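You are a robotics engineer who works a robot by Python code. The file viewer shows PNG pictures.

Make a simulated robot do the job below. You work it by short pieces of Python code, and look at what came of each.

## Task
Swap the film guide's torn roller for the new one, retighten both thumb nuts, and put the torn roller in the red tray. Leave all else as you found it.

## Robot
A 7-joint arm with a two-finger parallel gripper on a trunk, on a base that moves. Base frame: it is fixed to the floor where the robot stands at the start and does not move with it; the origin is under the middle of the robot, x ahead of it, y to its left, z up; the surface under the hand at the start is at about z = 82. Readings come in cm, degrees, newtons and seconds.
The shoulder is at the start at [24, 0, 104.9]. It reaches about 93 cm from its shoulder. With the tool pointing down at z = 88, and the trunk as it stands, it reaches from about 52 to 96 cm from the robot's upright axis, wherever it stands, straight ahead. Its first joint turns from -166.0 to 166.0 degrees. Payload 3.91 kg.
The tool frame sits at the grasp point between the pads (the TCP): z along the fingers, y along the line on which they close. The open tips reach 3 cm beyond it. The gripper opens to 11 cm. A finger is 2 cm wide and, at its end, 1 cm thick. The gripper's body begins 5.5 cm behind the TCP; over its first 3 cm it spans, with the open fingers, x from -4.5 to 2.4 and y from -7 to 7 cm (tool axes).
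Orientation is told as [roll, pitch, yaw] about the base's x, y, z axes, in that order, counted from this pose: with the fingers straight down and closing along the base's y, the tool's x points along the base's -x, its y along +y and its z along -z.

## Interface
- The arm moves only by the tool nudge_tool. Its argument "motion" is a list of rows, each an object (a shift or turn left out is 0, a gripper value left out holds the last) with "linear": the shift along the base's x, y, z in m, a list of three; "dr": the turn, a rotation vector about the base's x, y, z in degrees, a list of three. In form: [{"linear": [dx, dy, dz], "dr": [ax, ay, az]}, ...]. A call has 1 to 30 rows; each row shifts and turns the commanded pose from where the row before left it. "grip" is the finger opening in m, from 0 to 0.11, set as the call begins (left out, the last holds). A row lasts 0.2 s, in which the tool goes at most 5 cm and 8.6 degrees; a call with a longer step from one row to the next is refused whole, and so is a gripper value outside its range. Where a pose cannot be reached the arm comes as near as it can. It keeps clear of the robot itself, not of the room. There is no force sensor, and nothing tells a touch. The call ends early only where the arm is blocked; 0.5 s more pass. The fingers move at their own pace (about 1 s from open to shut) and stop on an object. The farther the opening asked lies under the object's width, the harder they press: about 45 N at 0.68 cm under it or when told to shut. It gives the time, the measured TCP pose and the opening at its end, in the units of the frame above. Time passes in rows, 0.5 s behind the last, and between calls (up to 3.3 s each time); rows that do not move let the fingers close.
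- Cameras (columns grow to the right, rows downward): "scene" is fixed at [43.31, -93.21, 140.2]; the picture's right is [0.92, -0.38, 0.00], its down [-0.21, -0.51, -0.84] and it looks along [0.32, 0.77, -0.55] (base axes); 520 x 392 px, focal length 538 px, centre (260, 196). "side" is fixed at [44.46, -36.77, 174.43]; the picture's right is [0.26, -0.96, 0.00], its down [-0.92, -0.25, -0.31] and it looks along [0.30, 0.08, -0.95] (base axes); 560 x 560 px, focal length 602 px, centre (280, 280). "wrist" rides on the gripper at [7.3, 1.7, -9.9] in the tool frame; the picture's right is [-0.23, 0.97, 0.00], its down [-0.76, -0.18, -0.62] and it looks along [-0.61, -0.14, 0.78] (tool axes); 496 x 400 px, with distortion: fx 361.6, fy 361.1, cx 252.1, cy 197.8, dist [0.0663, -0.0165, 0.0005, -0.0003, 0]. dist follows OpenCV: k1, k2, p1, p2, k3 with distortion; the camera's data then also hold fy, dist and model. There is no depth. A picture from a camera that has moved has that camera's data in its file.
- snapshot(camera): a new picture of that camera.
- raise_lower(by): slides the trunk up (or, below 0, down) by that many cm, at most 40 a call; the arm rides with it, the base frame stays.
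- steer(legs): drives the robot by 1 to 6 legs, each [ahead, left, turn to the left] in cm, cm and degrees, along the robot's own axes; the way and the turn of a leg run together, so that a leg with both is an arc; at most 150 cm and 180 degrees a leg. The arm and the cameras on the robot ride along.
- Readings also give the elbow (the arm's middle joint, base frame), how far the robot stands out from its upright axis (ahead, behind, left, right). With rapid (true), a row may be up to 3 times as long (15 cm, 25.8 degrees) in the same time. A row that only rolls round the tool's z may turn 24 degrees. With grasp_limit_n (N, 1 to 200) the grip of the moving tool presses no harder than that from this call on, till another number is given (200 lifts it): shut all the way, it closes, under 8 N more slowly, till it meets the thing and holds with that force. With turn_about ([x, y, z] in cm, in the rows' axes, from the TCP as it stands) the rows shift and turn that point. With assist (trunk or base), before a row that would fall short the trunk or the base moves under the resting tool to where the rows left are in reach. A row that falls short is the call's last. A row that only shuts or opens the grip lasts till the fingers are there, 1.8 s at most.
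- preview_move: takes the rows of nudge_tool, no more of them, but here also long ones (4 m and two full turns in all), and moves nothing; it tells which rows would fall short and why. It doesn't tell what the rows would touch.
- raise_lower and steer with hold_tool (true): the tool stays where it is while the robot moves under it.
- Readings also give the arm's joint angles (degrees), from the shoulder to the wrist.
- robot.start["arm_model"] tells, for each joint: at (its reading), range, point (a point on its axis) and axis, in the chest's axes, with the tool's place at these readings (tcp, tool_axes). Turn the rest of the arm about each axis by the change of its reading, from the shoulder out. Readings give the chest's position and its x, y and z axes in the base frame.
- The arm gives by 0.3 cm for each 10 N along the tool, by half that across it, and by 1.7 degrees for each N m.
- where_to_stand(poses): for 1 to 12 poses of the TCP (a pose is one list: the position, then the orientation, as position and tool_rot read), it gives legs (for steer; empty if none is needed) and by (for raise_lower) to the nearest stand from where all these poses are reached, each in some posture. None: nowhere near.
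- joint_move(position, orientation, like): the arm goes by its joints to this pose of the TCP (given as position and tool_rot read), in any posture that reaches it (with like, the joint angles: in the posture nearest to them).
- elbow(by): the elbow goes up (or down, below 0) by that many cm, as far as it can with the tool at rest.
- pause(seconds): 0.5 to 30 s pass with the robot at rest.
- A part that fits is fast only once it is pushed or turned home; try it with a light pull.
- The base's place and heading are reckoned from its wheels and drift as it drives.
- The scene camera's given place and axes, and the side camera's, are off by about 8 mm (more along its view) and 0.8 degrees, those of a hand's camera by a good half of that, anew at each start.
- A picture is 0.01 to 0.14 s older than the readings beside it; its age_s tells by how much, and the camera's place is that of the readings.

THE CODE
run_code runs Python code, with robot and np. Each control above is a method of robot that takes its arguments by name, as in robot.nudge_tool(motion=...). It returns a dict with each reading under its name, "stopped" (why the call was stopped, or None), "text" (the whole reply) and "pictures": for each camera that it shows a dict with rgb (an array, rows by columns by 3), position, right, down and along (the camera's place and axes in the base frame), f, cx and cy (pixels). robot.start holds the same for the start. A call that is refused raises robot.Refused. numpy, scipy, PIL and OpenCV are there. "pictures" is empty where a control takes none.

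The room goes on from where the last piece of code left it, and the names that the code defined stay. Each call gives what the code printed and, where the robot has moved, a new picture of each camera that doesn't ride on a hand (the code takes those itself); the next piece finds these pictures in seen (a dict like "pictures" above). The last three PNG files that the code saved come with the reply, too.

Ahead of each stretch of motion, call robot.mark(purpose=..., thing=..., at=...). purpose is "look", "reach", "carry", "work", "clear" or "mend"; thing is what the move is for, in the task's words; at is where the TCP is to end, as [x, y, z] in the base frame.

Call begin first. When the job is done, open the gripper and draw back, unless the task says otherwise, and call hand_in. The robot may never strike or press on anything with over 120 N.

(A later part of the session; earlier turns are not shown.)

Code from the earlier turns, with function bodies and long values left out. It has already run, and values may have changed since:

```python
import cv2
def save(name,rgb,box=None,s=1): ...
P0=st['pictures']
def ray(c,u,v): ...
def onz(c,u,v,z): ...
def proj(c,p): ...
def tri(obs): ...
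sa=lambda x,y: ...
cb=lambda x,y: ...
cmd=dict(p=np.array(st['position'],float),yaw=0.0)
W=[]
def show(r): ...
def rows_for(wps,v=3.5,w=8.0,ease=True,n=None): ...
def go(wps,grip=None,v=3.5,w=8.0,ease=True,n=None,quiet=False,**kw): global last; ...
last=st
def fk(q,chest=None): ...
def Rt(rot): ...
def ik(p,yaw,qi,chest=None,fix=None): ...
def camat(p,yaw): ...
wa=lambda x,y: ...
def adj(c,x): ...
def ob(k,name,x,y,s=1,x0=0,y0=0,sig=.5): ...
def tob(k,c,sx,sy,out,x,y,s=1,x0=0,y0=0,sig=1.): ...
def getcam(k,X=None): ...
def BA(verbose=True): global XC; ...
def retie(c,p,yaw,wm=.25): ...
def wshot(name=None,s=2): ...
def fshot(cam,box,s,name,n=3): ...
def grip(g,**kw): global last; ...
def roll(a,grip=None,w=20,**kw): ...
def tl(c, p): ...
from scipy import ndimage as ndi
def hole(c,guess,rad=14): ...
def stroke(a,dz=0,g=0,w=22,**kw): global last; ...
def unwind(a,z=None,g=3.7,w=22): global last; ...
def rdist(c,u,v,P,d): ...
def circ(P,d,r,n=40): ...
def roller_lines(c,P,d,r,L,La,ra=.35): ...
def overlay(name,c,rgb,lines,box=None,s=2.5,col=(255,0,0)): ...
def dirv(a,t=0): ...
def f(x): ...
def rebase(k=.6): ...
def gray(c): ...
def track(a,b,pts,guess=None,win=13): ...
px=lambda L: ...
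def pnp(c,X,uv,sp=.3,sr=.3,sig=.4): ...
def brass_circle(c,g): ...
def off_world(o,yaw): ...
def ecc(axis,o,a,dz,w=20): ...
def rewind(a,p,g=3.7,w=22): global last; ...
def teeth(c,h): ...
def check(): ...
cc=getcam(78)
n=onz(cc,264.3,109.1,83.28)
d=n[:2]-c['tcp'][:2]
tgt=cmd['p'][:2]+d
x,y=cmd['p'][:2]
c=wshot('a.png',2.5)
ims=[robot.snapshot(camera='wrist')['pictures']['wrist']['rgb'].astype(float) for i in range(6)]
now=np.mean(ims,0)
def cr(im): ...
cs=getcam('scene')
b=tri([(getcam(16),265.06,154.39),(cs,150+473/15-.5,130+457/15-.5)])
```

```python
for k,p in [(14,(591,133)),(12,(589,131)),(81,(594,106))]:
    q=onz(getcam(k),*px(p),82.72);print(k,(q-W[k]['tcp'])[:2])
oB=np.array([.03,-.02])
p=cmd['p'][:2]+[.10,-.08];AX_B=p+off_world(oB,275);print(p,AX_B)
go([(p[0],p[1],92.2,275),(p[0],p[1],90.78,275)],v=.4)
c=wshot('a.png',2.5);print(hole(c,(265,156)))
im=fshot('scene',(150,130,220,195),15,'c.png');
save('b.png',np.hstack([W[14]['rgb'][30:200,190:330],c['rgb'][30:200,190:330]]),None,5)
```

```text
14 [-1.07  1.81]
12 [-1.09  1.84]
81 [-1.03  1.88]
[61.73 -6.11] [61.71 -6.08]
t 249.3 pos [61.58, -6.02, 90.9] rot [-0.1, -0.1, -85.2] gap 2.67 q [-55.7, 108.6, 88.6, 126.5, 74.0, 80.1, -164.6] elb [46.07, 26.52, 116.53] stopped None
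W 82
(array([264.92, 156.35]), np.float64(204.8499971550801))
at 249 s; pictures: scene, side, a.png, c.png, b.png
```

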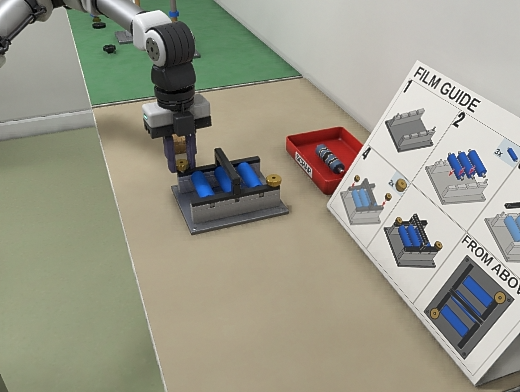

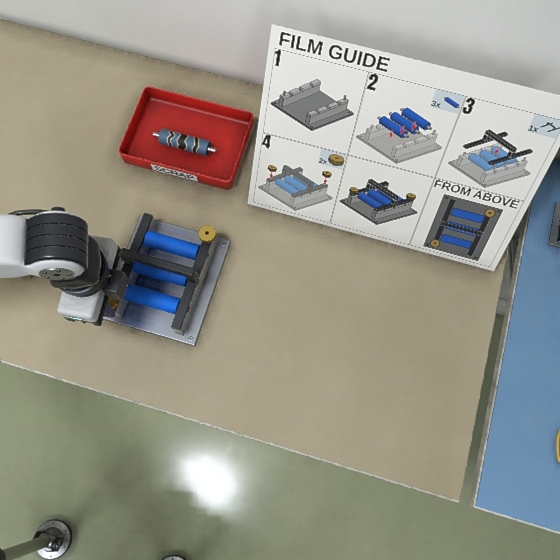

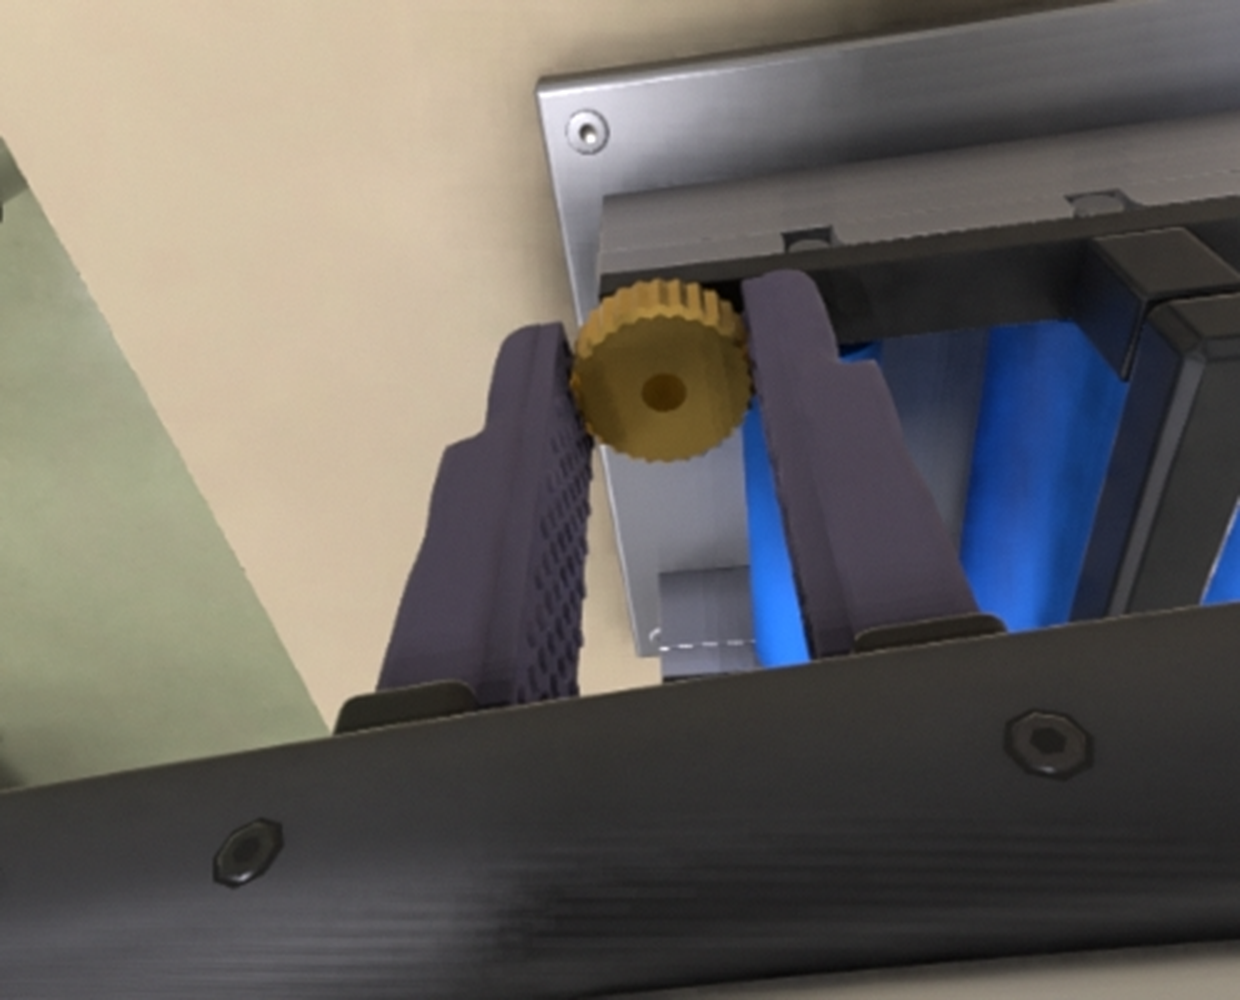

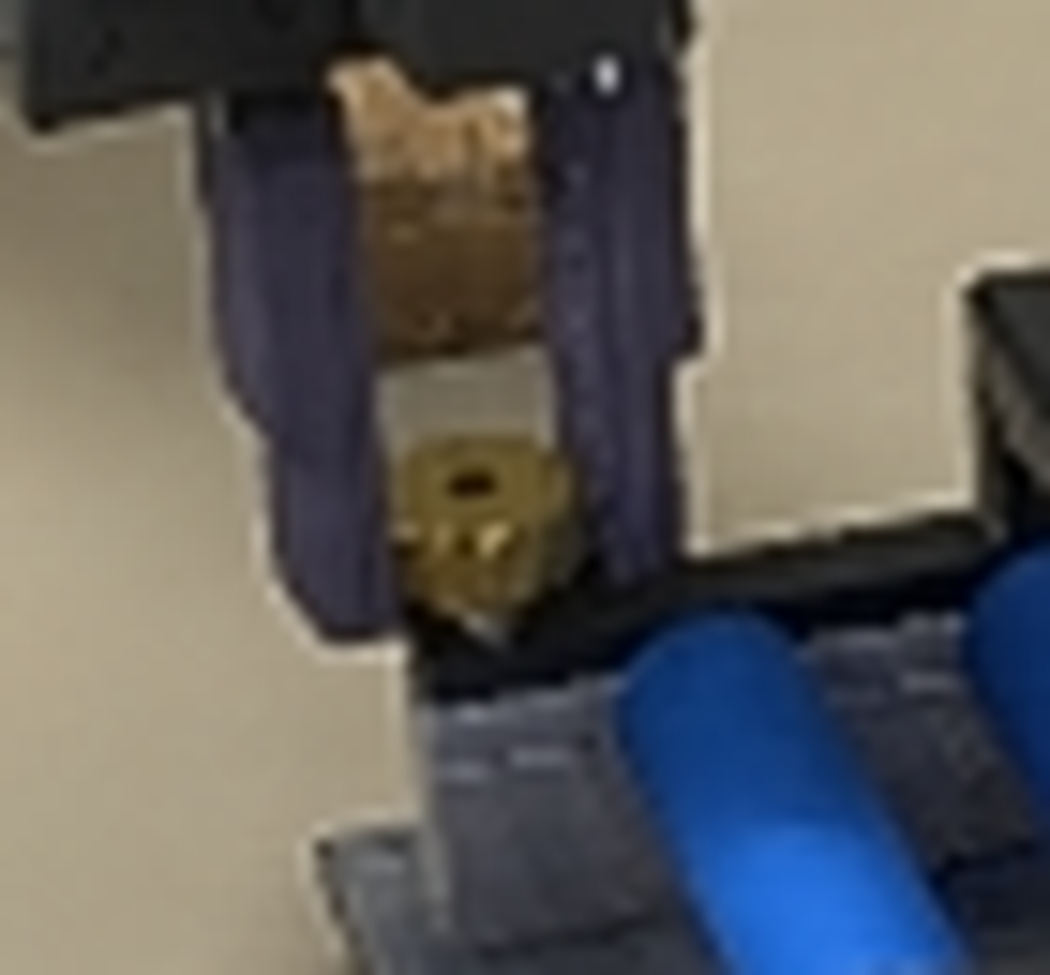

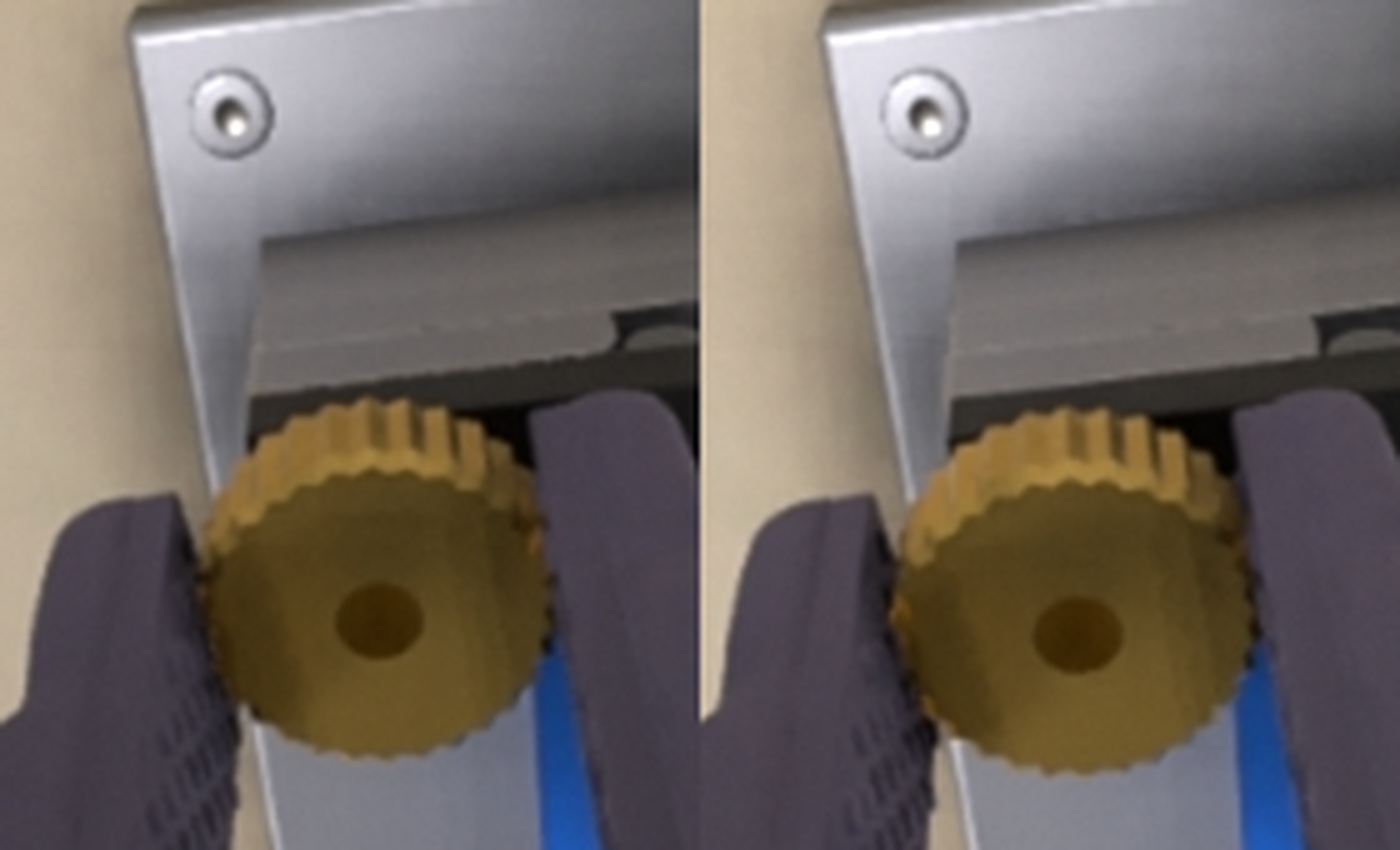

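```python
robot.mark(purpose='work',thing='near thumb nut',at=[61.68,-6.06,90.35])
AX_B=np.array([61.71,-6.09])
ecc(AX_B,oB,-330,-.1)
c=wshot('a.png',2.5);print(hole(c,(265,156)),cmd)
im=fshot('scene',(150,130,220,195),15,'c.png');
```

```text
t 253.3 pos [61.6, -5.96, 90.72] rot [-0.1, 0.1, -55.0] gap 2.62 q [-53.8, 89.5, 79.7, 126.6, 84.1, 98.6, 161.8] elb [48.07, 26.87, 105.32] stopped None
W 83
(array([265.43, 158.94]), np.float64(208.47965224877788)) {'p': array([61.74, -6.1 , 90.68]), 'yaw': -55.0}
at 253 s; pictures: scene, side, a.png, c.png
```

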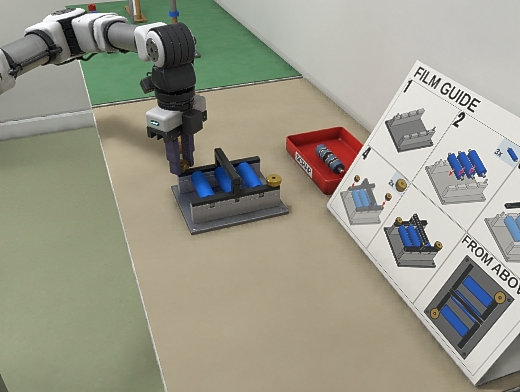

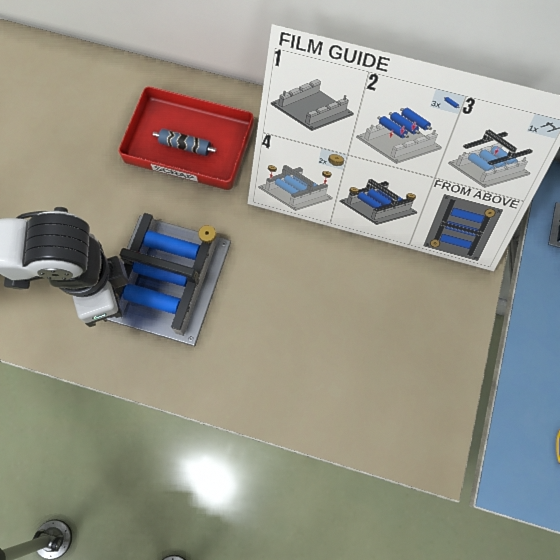

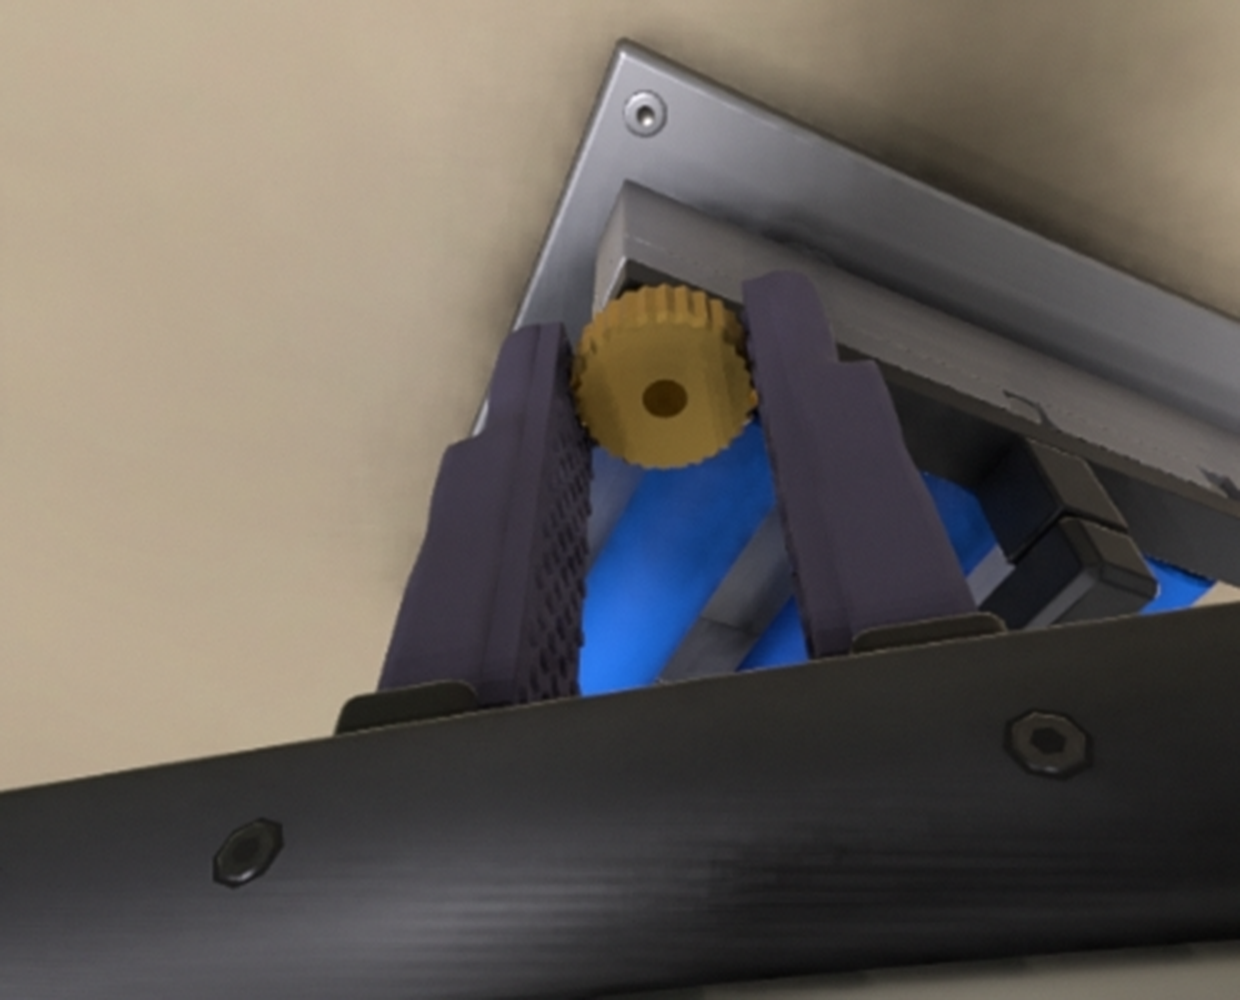

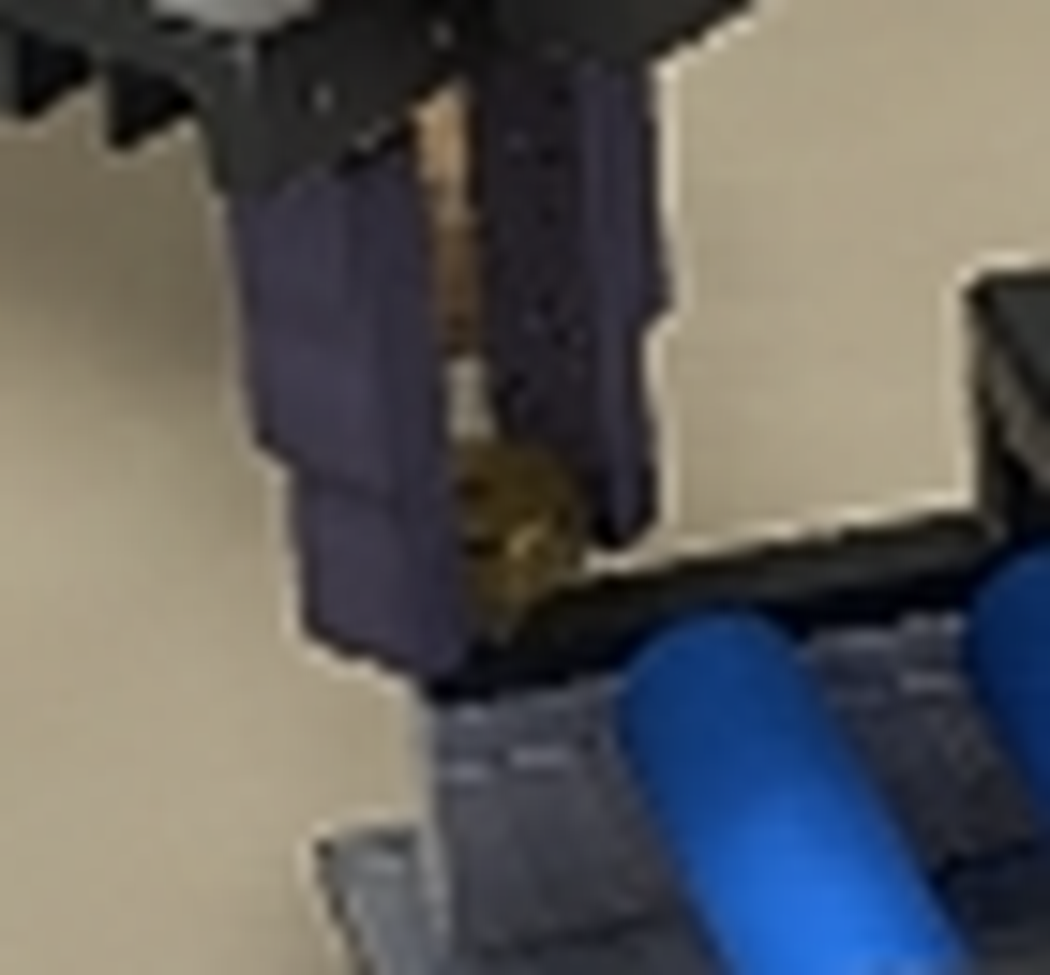

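```python
def sch(im,u,v):
    a=im[v-4:v+5,u-4:u+5].astype(float);g=a[...,0]+a[...,1];g=ndi.zoom(g,8,order=3,grid_mode=True,mode='nearest')
    yy,xx=np.mgrid[:72,:72];m=np.hypot((xx-36)/1.4,yy-36)<20
    gm=np.where(m,g,1e9);lo=gm.min();hi=np.median(g[m]);w=np.clip((lo+hi)/2-gm,0,None)
    return np.array([u-4+((w*xx).sum()/w.sum()+.5)/8,v-4+((w*yy).sum()/w.sum()+.5)/8])
print('seat',sch(P0['scene']['rgb'],181,164))
ims=[];z=90.75;hp=162.2
for i in range(4):
    rewind(330,[*AX_B,z])
    c=wshot();h,_=hole(c,(265,157));print(h)
    ims.append(fshot('scene',(162,145,202,185),16,'c.png',4))
    hh=sch(ims[-1],181,163);print('scene hole',hh)
    if abs(h[0]-265.5)>3.5 or not 151<h[1]<162 or hh[1]<hp+.15: print('off');break
    hp=hh[1]
    grip(0,grasp_limit_n=20)
    go([(*AX_B,z-.09,cmd['yaw']-330)],w=22)
    c=wshot();print(hole(c,(265,157)))
    z-=.09
    cmd['p'][2]+=np.clip(.5*(last['position'][2]-cmd['p'][2]),-.1,.1)
save('c.png',np.hstack([i[145:185,162:202] for i in ims]),None,9)
save('a.png',c['rgb'],None,2.5)
```

```text
seat [181.63 164.62]
t 257.7 pos [61.71, -6.17, 90.5] rot [0.0, -0.1, -84.7] gap 3.73 q [-55.6, 112.2, 90.7, 126.5, 72.2, 76.5, -164.0] elb [45.55, 25.38, 118.67] stopped None
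W 84
[262.67 159.97]
scene hole [181.46 162.68]
t 259.0 pos [61.69, -6.1, 90.48] rot [-0.2, 0.0, -85.1] gap 2.62 q [-55.6, 112.1, 90.7, 126.5, 72.1, 76.6, -163.6] elb [45.55, 25.38, 118.67] stopped None
t 262.8 pos [61.71, -6.09, 90.49] rot [0.0, -0.2, -55.0] gap 2.61 q [-53.6, 89.0, 79.1, 126.7, 84.4, 99.3, 161.6] elb [47.89, 27.01, 104.54] stopped None
W 85
(array([265.12, 159.57]), np.float64(212.0257973403631))
t 267.0 pos [61.75, -6.13, 90.56] rot [0.1, 0.0, -84.7] gap 3.7 q [-55.6, 112.4, 90.6, 126.6, 72.1, 76.4, -164.0] elb [45.8, 25.68, 118.54] stopped None
W 86
[262.39 158.52]
scene hole [181.6  163.17]
t 268.2 pos [61.59, -6.2, 90.6] rot [0.0, 0.0, -85.3] gap 2.62 q [-55.6, 112.4, 90.6, 126.6, 72.0, 76.5, -163.5] elb [45.8, 25.68, 118.54] stopped None
t 272.0 pos [61.64, -6.08, 90.37] rot [0.2, -0.1, -54.9] gap 2.61 q [-53.6, 88.5, 79.1, 126.8, 84.8, 99.6, 161.6] elb [48.32, 26.9, 104.5] stopped None
W 87
(array([265.19, 158.8 ]), np.float64(212.86680363098458))
t 276.5 pos [61.77, -6.06, 90.54] rot [-0.1, 0.0, -85.0] gap 3.72 q [-55.5, 112.0, 90.6, 126.4, 72.3, 76.8, -163.6] elb [45.86, 25.42, 118.4] stopped None
W 88
[261.91 156.92]
scene hole [181.56 163.56]
off
at 277 s; pictures: scene, side, c.png, a.png
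```

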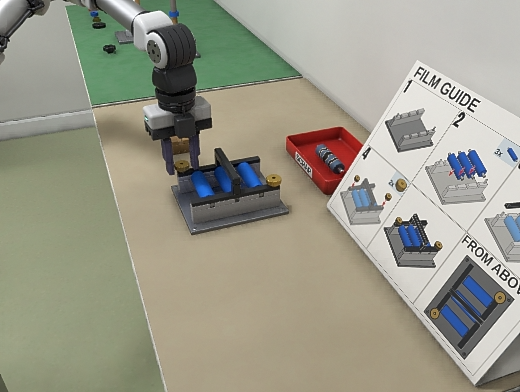

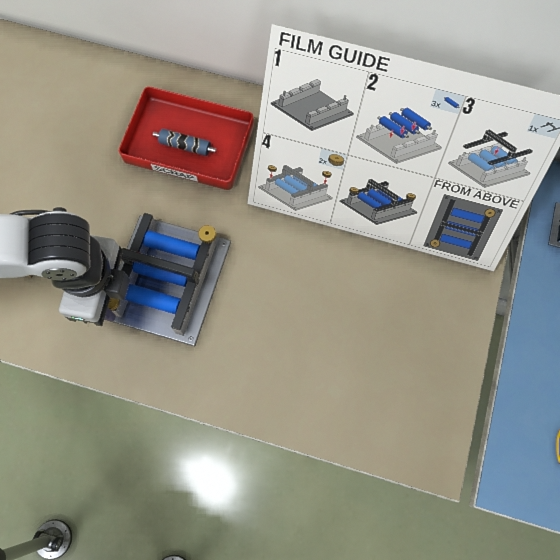

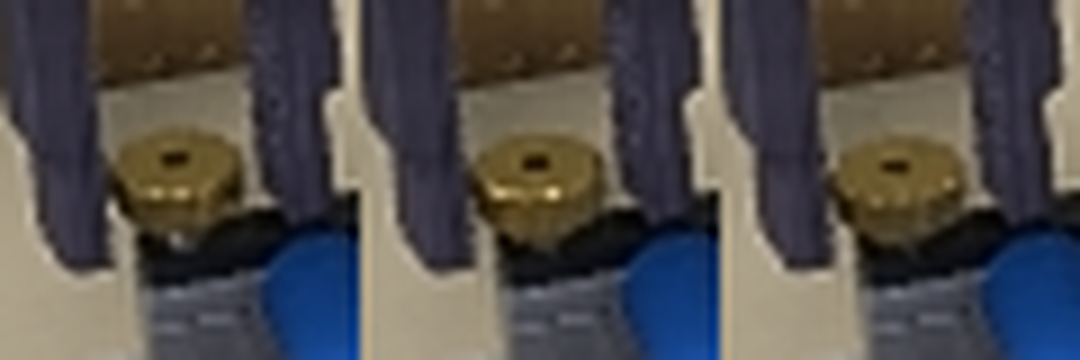

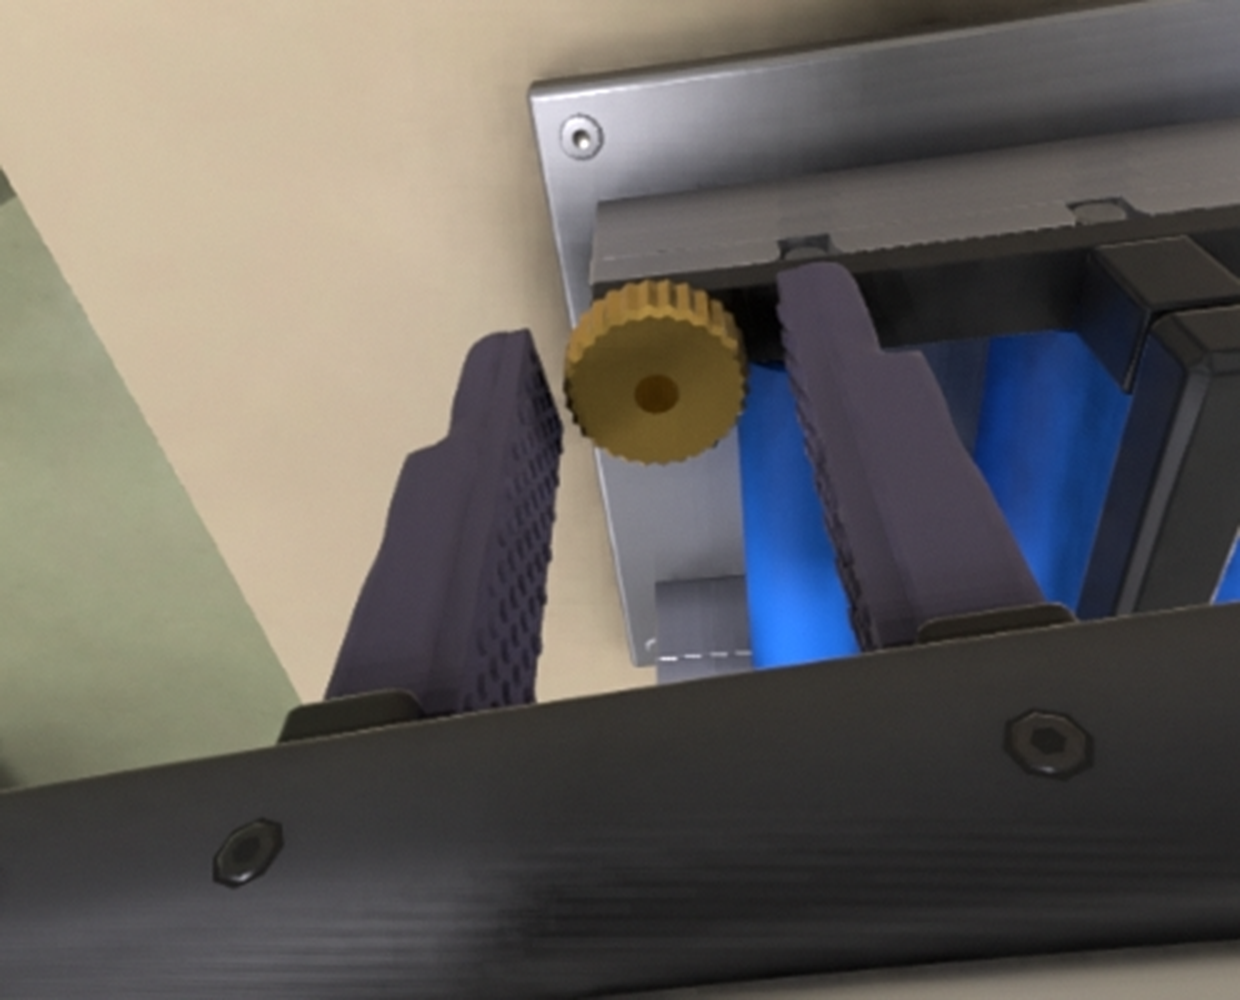

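```python
AX_B=AX_B+off_world([0,-.12],275);print(AX_B)
z=cmd['p'][2]
go([(*AX_B,z,275)],n=1,ease=False,grip=0,grasp_limit_n=20)
grip(0)
go([(*AX_B,z-.09,-55)],w=22)
c=wshot();print(hole(c,(265,157)));z-=.07
rewind(330,[*AX_B,z])
c=wshot();h,_=hole(c,(265,157));print(h)
print('scene hole',sch(fshot('scene',(162,145,202,185),16,'c.png',4),181,164))
if abs(h[0]-265.5)<3.5 and 151<h[1]<162:
    grip(0)
    go([(*AX_B,z-.09,-55)],w=22)
    c=wshot();print(hole(c,(265,157)));z-=.06
    rewind(330,[*AX_B,z])
    c=wshot('a.png',2.5);h,_=hole(c,(265,157));print(h)
    print('scene hole',sch(fshot('scene',(162,145,202,185),16,'c.png',4),181,164))
```

```text
[61.59 -6.1 ]
t 277.5 pos [61.53, -6.07, 90.54] rot [-0.1, 0.0, -84.9] gap 2.61 q [-55.7, 112.0, 90.5, 126.6, 72.3, 76.7, -163.8] elb [45.36, 25.73, 118.49] stopped None
t 277.8 pos [61.53, -6.07, 90.54] rot [-0.1, 0.0, -84.9] gap 2.6 q [-55.7, 112.0, 90.5, 126.6, 72.3, 76.7, -163.8] elb [45.36, 25.73, 118.49] stopped None
t 281.6 pos [61.63, -5.83, 90.45] rot [0.2, 0.0, -55.0] gap 2.6 q [-54.1, 91.5, 80.8, 126.7, 83.4, 96.5, 161.9] elb [47.9, 27.26, 106.56] stopped None
W 89
(array([265.3 , 157.73]), np.float64(210.3624846045114))
t 286.4 pos [61.63, -6.06, 90.48] rot [0.2, 0.1, -84.6] gap 3.7 q [-55.6, 112.2, 90.6, 126.8, 72.5, 76.5, -164.4] elb [45.74, 25.33, 118.57] stopped None
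W 90
[265.28 155.91]
scene hole [181.56 163.99]
t 287.6 pos [61.65, -6.05, 90.47] rot [0.3, 0.1, -85.1] gap 2.62 q [-55.7, 112.2, 90.5, 126.9, 72.5, 76.5, -163.9] elb [45.55, 25.72, 118.15] stopped None
t 291.4 pos [61.63, -6.05, 90.37] rot [0.2, 0.0, -55.1] gap 2.62 q [-53.7, 89.7, 79.4, 126.7, 84.0, 98.7, 161.6] elb [48.02, 26.8, 104.87] stopped None
W 91
(array([265.08, 156.85]), np.float64(210.85780579015983))
t 295.8 pos [61.63, -6.17, 90.32] rot [0.1, 0.1, -84.9] gap 3.7 q [-55.7, 111.4, 90.4, 126.8, 72.9, 77.0, -164.2] elb [46.07, 25.87, 117.63] stopped None
W 92
[265.23 157.16]
scene hole [181.57 164.48]
at 296 s; pictures: scene, side, a.png, c.png
```

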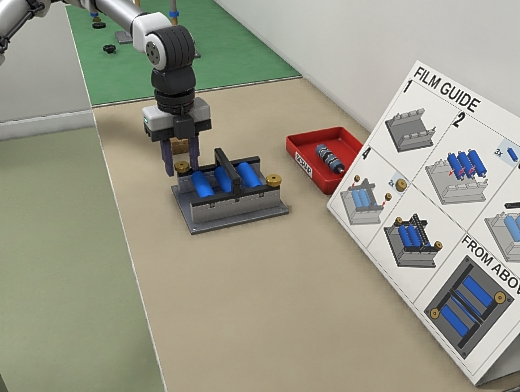

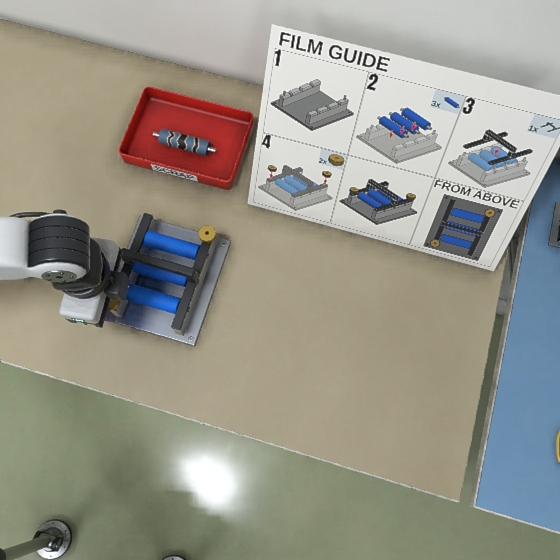

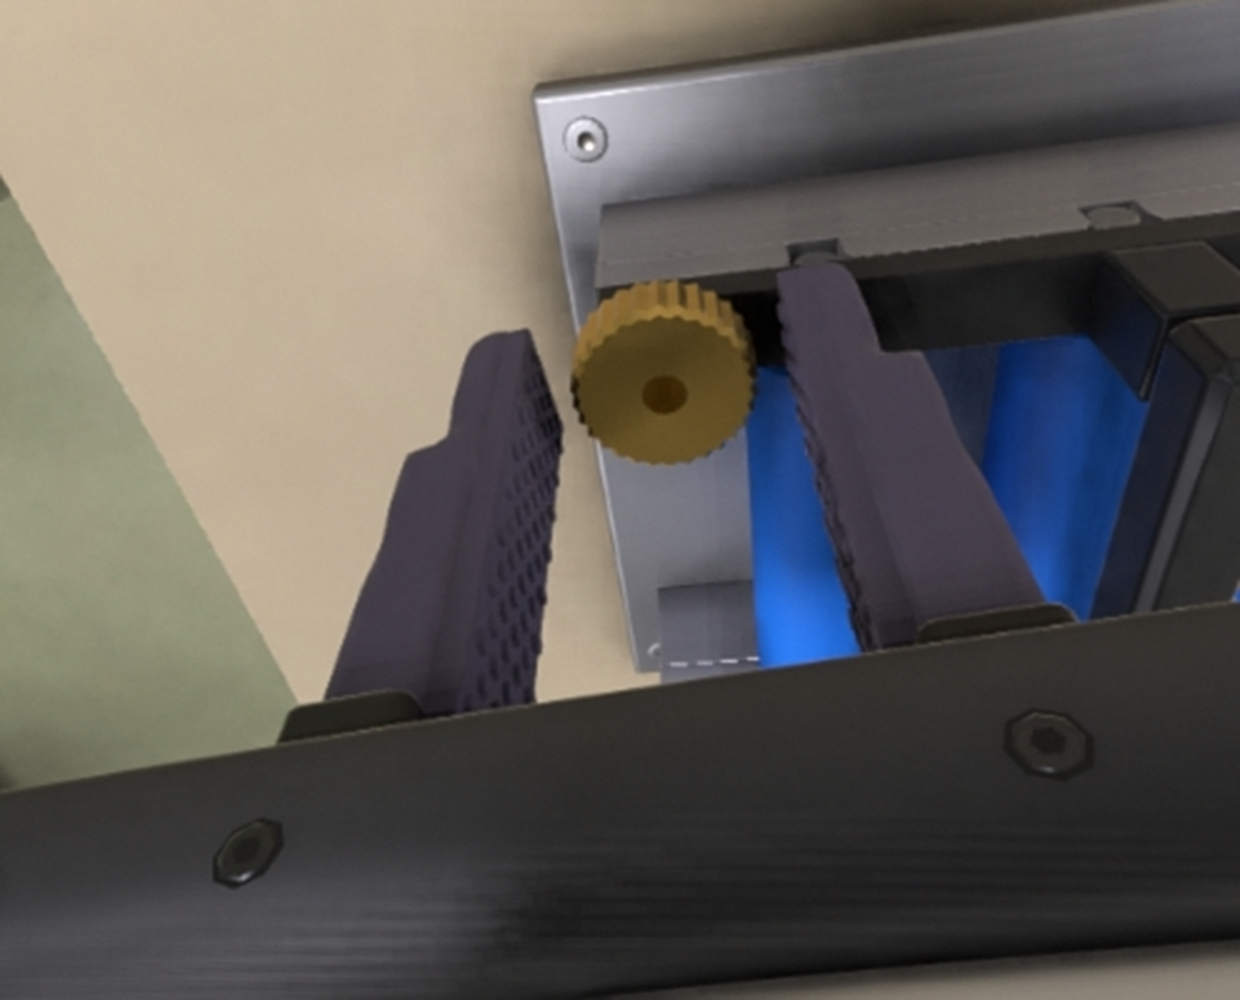

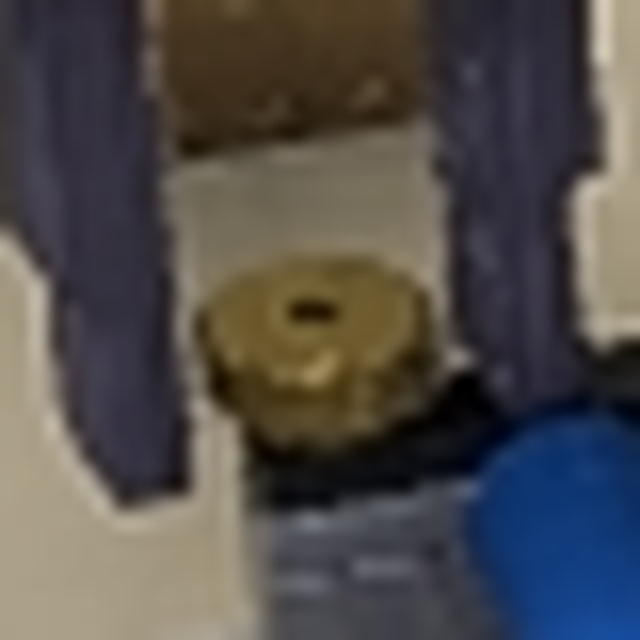

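```python
crops=[]
grip(0,grasp_limit_n=45);check()
go([(*AX_B,cmd['p'][2]-.03,cmd['yaw']-135)],w=22);lag=check()
for i in range(6):
    if lag>.55: break
    go([(*AX_B,cmd['p'][2]-.005,cmd['yaw']-20)],n=2,ease=False);lag=check()
save('a.png',np.hstack(crops),None,3)
```

```text
t 296.6 pos [61.63, -6.12, 90.31] rot [0.2, 0.0, -84.9] gap 2.56 q [-55.8, 111.4, 90.3, 126.9, 73.0, 77.0, -164.2] elb [46.07, 25.87, 117.63] stopped None
W 93
yaw 275.0 lag 0.1 hole [265.25 158.36] teeth [(np.int64(29), 3.5, 714), (np.int64(31), 4.8, 1077)]
t 298.6 pos [61.57, -5.98, 90.39] rot [0.2, -0.1, 139.6] gap 2.56 q [-55.3, 98.6, 84.6, 126.8, 79.7, 89.2, -31.6] elb [47.09, 27.25, 110.81] stopped None
W 94
yaw 140.0 lag -0.4 hole [265.19 158.54] teeth [(np.int64(30), 3.9, 493), (np.int64(21), 0.4, 1028)]
t 299.3 pos [61.59, -5.96, 90.38] rot [0.1, -0.2, 120.2] gap 2.56 q [-55.1, 97.4, 84.0, 126.8, 80.3, 90.5, -12.2] elb [47.6, 27.11, 110.33] stopped None
W 95
yaw 120.0 lag 0.2 hole [265.2  158.49] teeth [(np.int64(29), 4.6, 269), (np.int64(26), 1.5, 1326)]
t 300.2 pos [61.62, -5.99, 90.38] rot [-0.1, -0.2, 100.4] gap 2.58 q [-54.9, 96.4, 83.5, 126.8, 81.1, 91.5, 7.2] elb [47.46, 27.13, 109.25] stopped None
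W 96
yaw 100.0 lag 0.4 hole [265.53 159.09] teeth [(np.int64(28), 5.8, 386), (np.int64(27), 3.8, 1757)]
t 301.0 pos [61.6, -6.17, 90.21] rot [0.0, -0.1, 80.6] gap 2.62 q [-54.5, 94.6, 82.6, 126.8, 81.8, 93.2, 26.4] elb [47.7, 27.07, 108.19] stopped None
W 97
yaw 80.0 lag 0.6 hole [266.66 163.73] teeth [(np.int64(28), 4.1, 413), (np.int64(27), 2.4, 1630)]
at 301 s; pictures: scene, side, a.png
```

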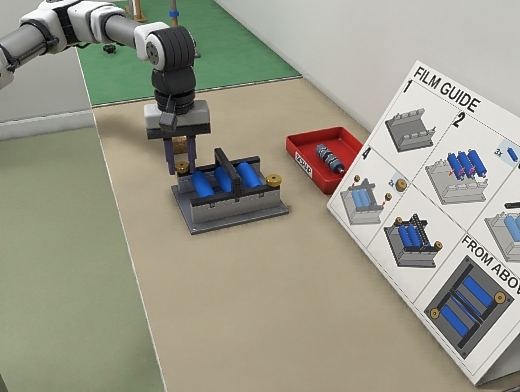

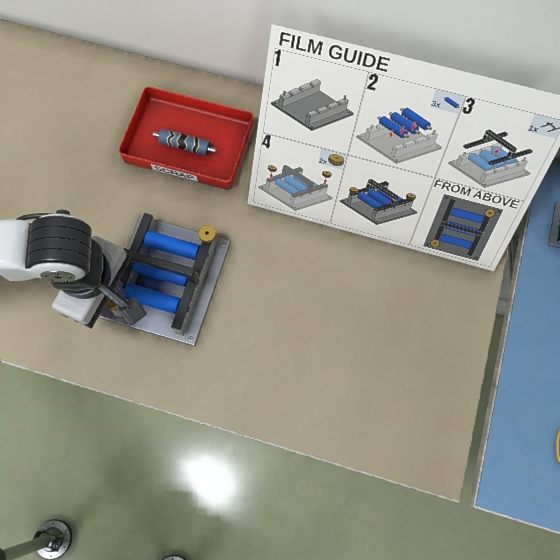

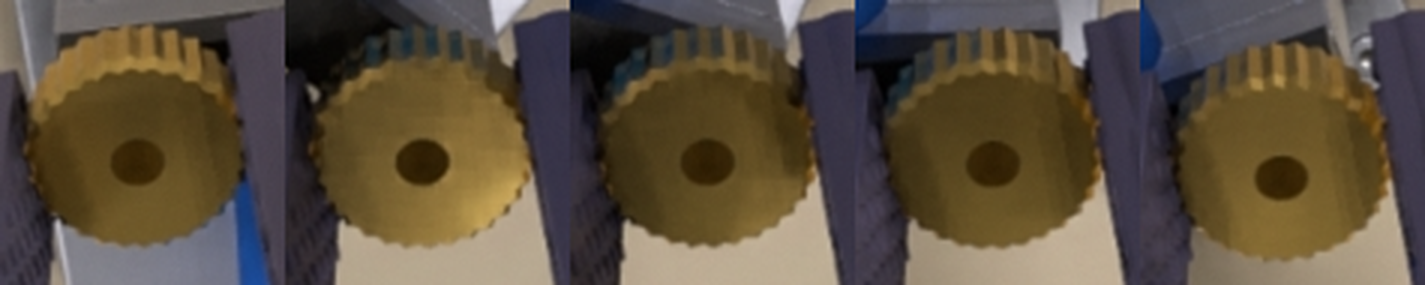

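```python
print(cmd)
crops=crops[-1:]
go([(*AX_B,cmd['p'][2]+.1,cmd['yaw']-5)],n=2,ease=False);lag=check()
save('a.png',np.hstack(crops),None,7)
im=fshot('scene',(162,145,202,185),16,'c.png',4);print(sch(im,181,164))
save('c.png',np.hstack([P0['scene']['rgb'][145:185,162:202],im[145:185,162:202]]),None,16)
```

```text
{'p': array([61.59, -6.1 , 90.4 ]), 'yaw': 80.0}
t 302.3 pos [61.59, -6.13, 90.22] rot [0.2, -0.1, 75.4] gap 2.62 q [-54.5, 94.4, 82.4, 126.8, 81.9, 93.5, 31.8] elb [47.88, 27.41, 107.98] stopped None
W 98
yaw 75.0 lag 0.4 hole [266.5  162.83] teeth [(np.int64(29), -2.7, 503), (np.int64(27), -4.2, 1632)]
[181.62 164.62]
at 302 s; pictures: scene, side, a.png, c.png
```

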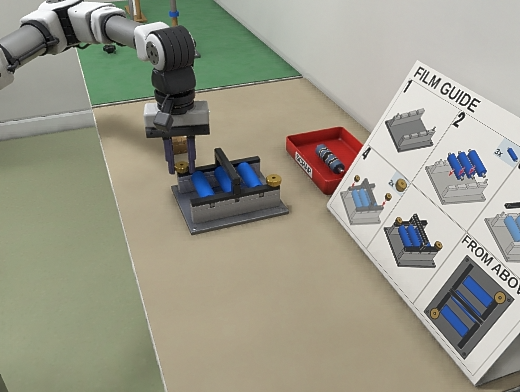

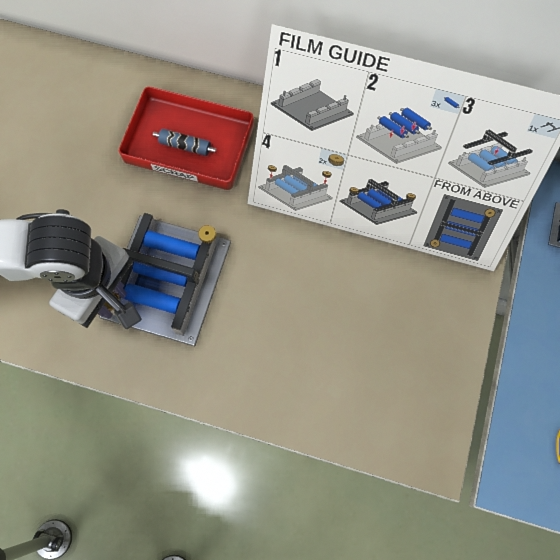

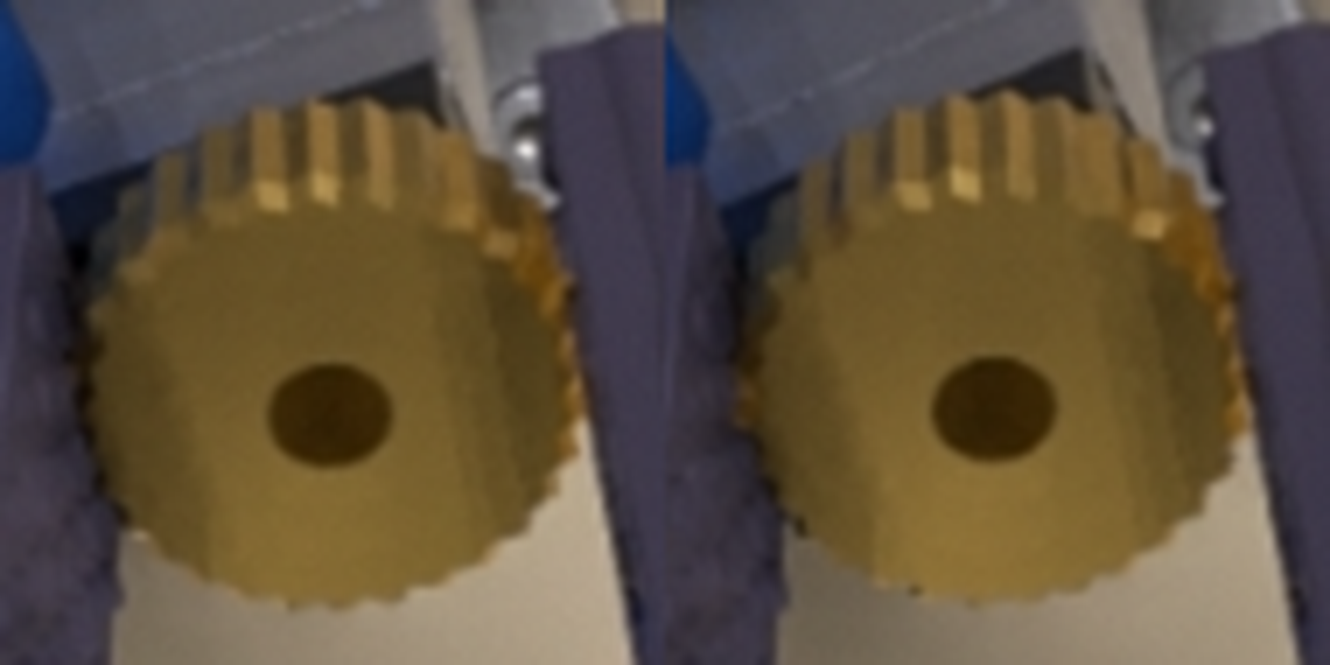

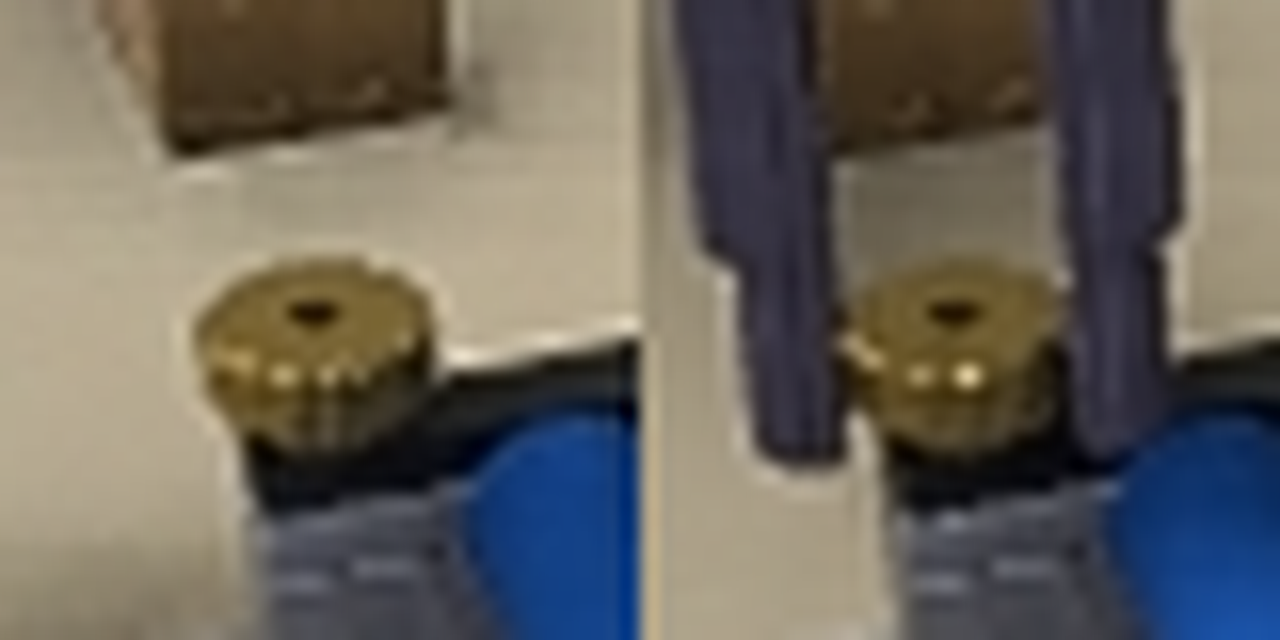

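```python
before=dict(last)
grip(3.7)
c=wshot('a.png',2.5);print(hole(c,(265,158)))
print('yaw',before['tool_rot'][2],'->',last['tool_rot'][2],'q7',before['joint angles'][6],'->',last['joint angles'][6])
save('b.png',W[98]['rgb'],None,2.5)
ga,gb=gray(W[98]),gray(c)
m=np.zeros_like(ga);m[5:235,5:150]=255;m[5:100,150:490]=255
p=cv2.goodFeaturesToTrack(ga,60,.02,8,mask=m)
q,s,e=cv2.calcOpticalFlowPyrLK(ga,gb,p,None,winSize=(21,21),maxLevel=2)
for a,b,ee in zip(p.reshape(-1,2),q.reshape(-1,2),e.ravel()): print(a,(b-a).round(2),round(float(ee),1))
```

```text
t 303.7 pos [61.62, -6.05, 90.38] rot [0.0, 0.0, 75.1] gap 3.71 q [-54.5, 94.4, 82.3, 126.7, 81.8, 93.5, 32.2] elb [47.88, 27.41, 107.98] stopped None
W 99
(array([267.17, 160.74]), np.float64(201.8701161240159))
yaw 75.4 -> 75.1 q7 31.8 -> 32.2
[143. 210.] [ 1.59 -1.3 ] 8.3
[  7. 217.] [ 3.87 -0.74] 9.7
[ 33. 223.] [ 3.98 -1.24] 4.5
[140. 172.] [ 1.23 -0.92] 2.8
[ 84. 197.] [ 2.46 -0.93] 3.3
[111. 219.] [ 1.79 -2.1 ] 3.3
[271.  19.] [3.19 5.75] 4.5
[276.  82.] [ 0.19 -2.62] 4.1
[293.  68.] [-0.89 -5.52] 8.3
[284.  47.] [3.21 5.47] 7.4
[277.  32.] [2.45 3.83] 4.8
[ 19. 228.] [ 4.18 -1.03] 5.4
[134. 234.] [-9.81 21.97] 16.1
[266.   7.] [3.69 7.2 ] 6.1
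[142. 160.] [ 1.17 -1.02] 3.9
[ 95. 192.] [ 2.89 -1.02] 3.3
[304.  94.] [ -7.18 -20.6 ] 7.5
[279.  91.] [-0.22 -3.46] 5.2
[139. 223.] [0.05 2.89] 16.8
[279.  22.] [3.16 5.76] 6.2
[297.  79.] [ 0.73 -1.06] 8.0
[289.  56.] [ 0.39 -0.06] 8.8
[122. 186.] [ 1.34 -0.64] 2.9
[ 68. 180.] [ 2.45 -0.94] 3.3
[ 52. 164.] [5.15 1.51] 2.1
[ 74. 171.] [ 2.59 -0.89] 4.1
[ 66. 169.] [ 3.3  -0.26] 3.5
[264.  80.] [-2.63 -0.25] 3.6
[180.  42.] [11.07 12.59] 4.5
[140. 135.] [ 2.32 -0.99] 2.8
[160.   9.] [0.01 0.61] 6.7
[135. 148.] [ 0.95 -1.41] 2.8
[ 60. 160.] [4.76 1.16] 2.8
[167.  20.] [4.14 6.3 ] 5.6
[ 95. 209.] [ 2.92 -1.49] 2.1
at 304 s; pictures: scene, side, a.png, b.png
```

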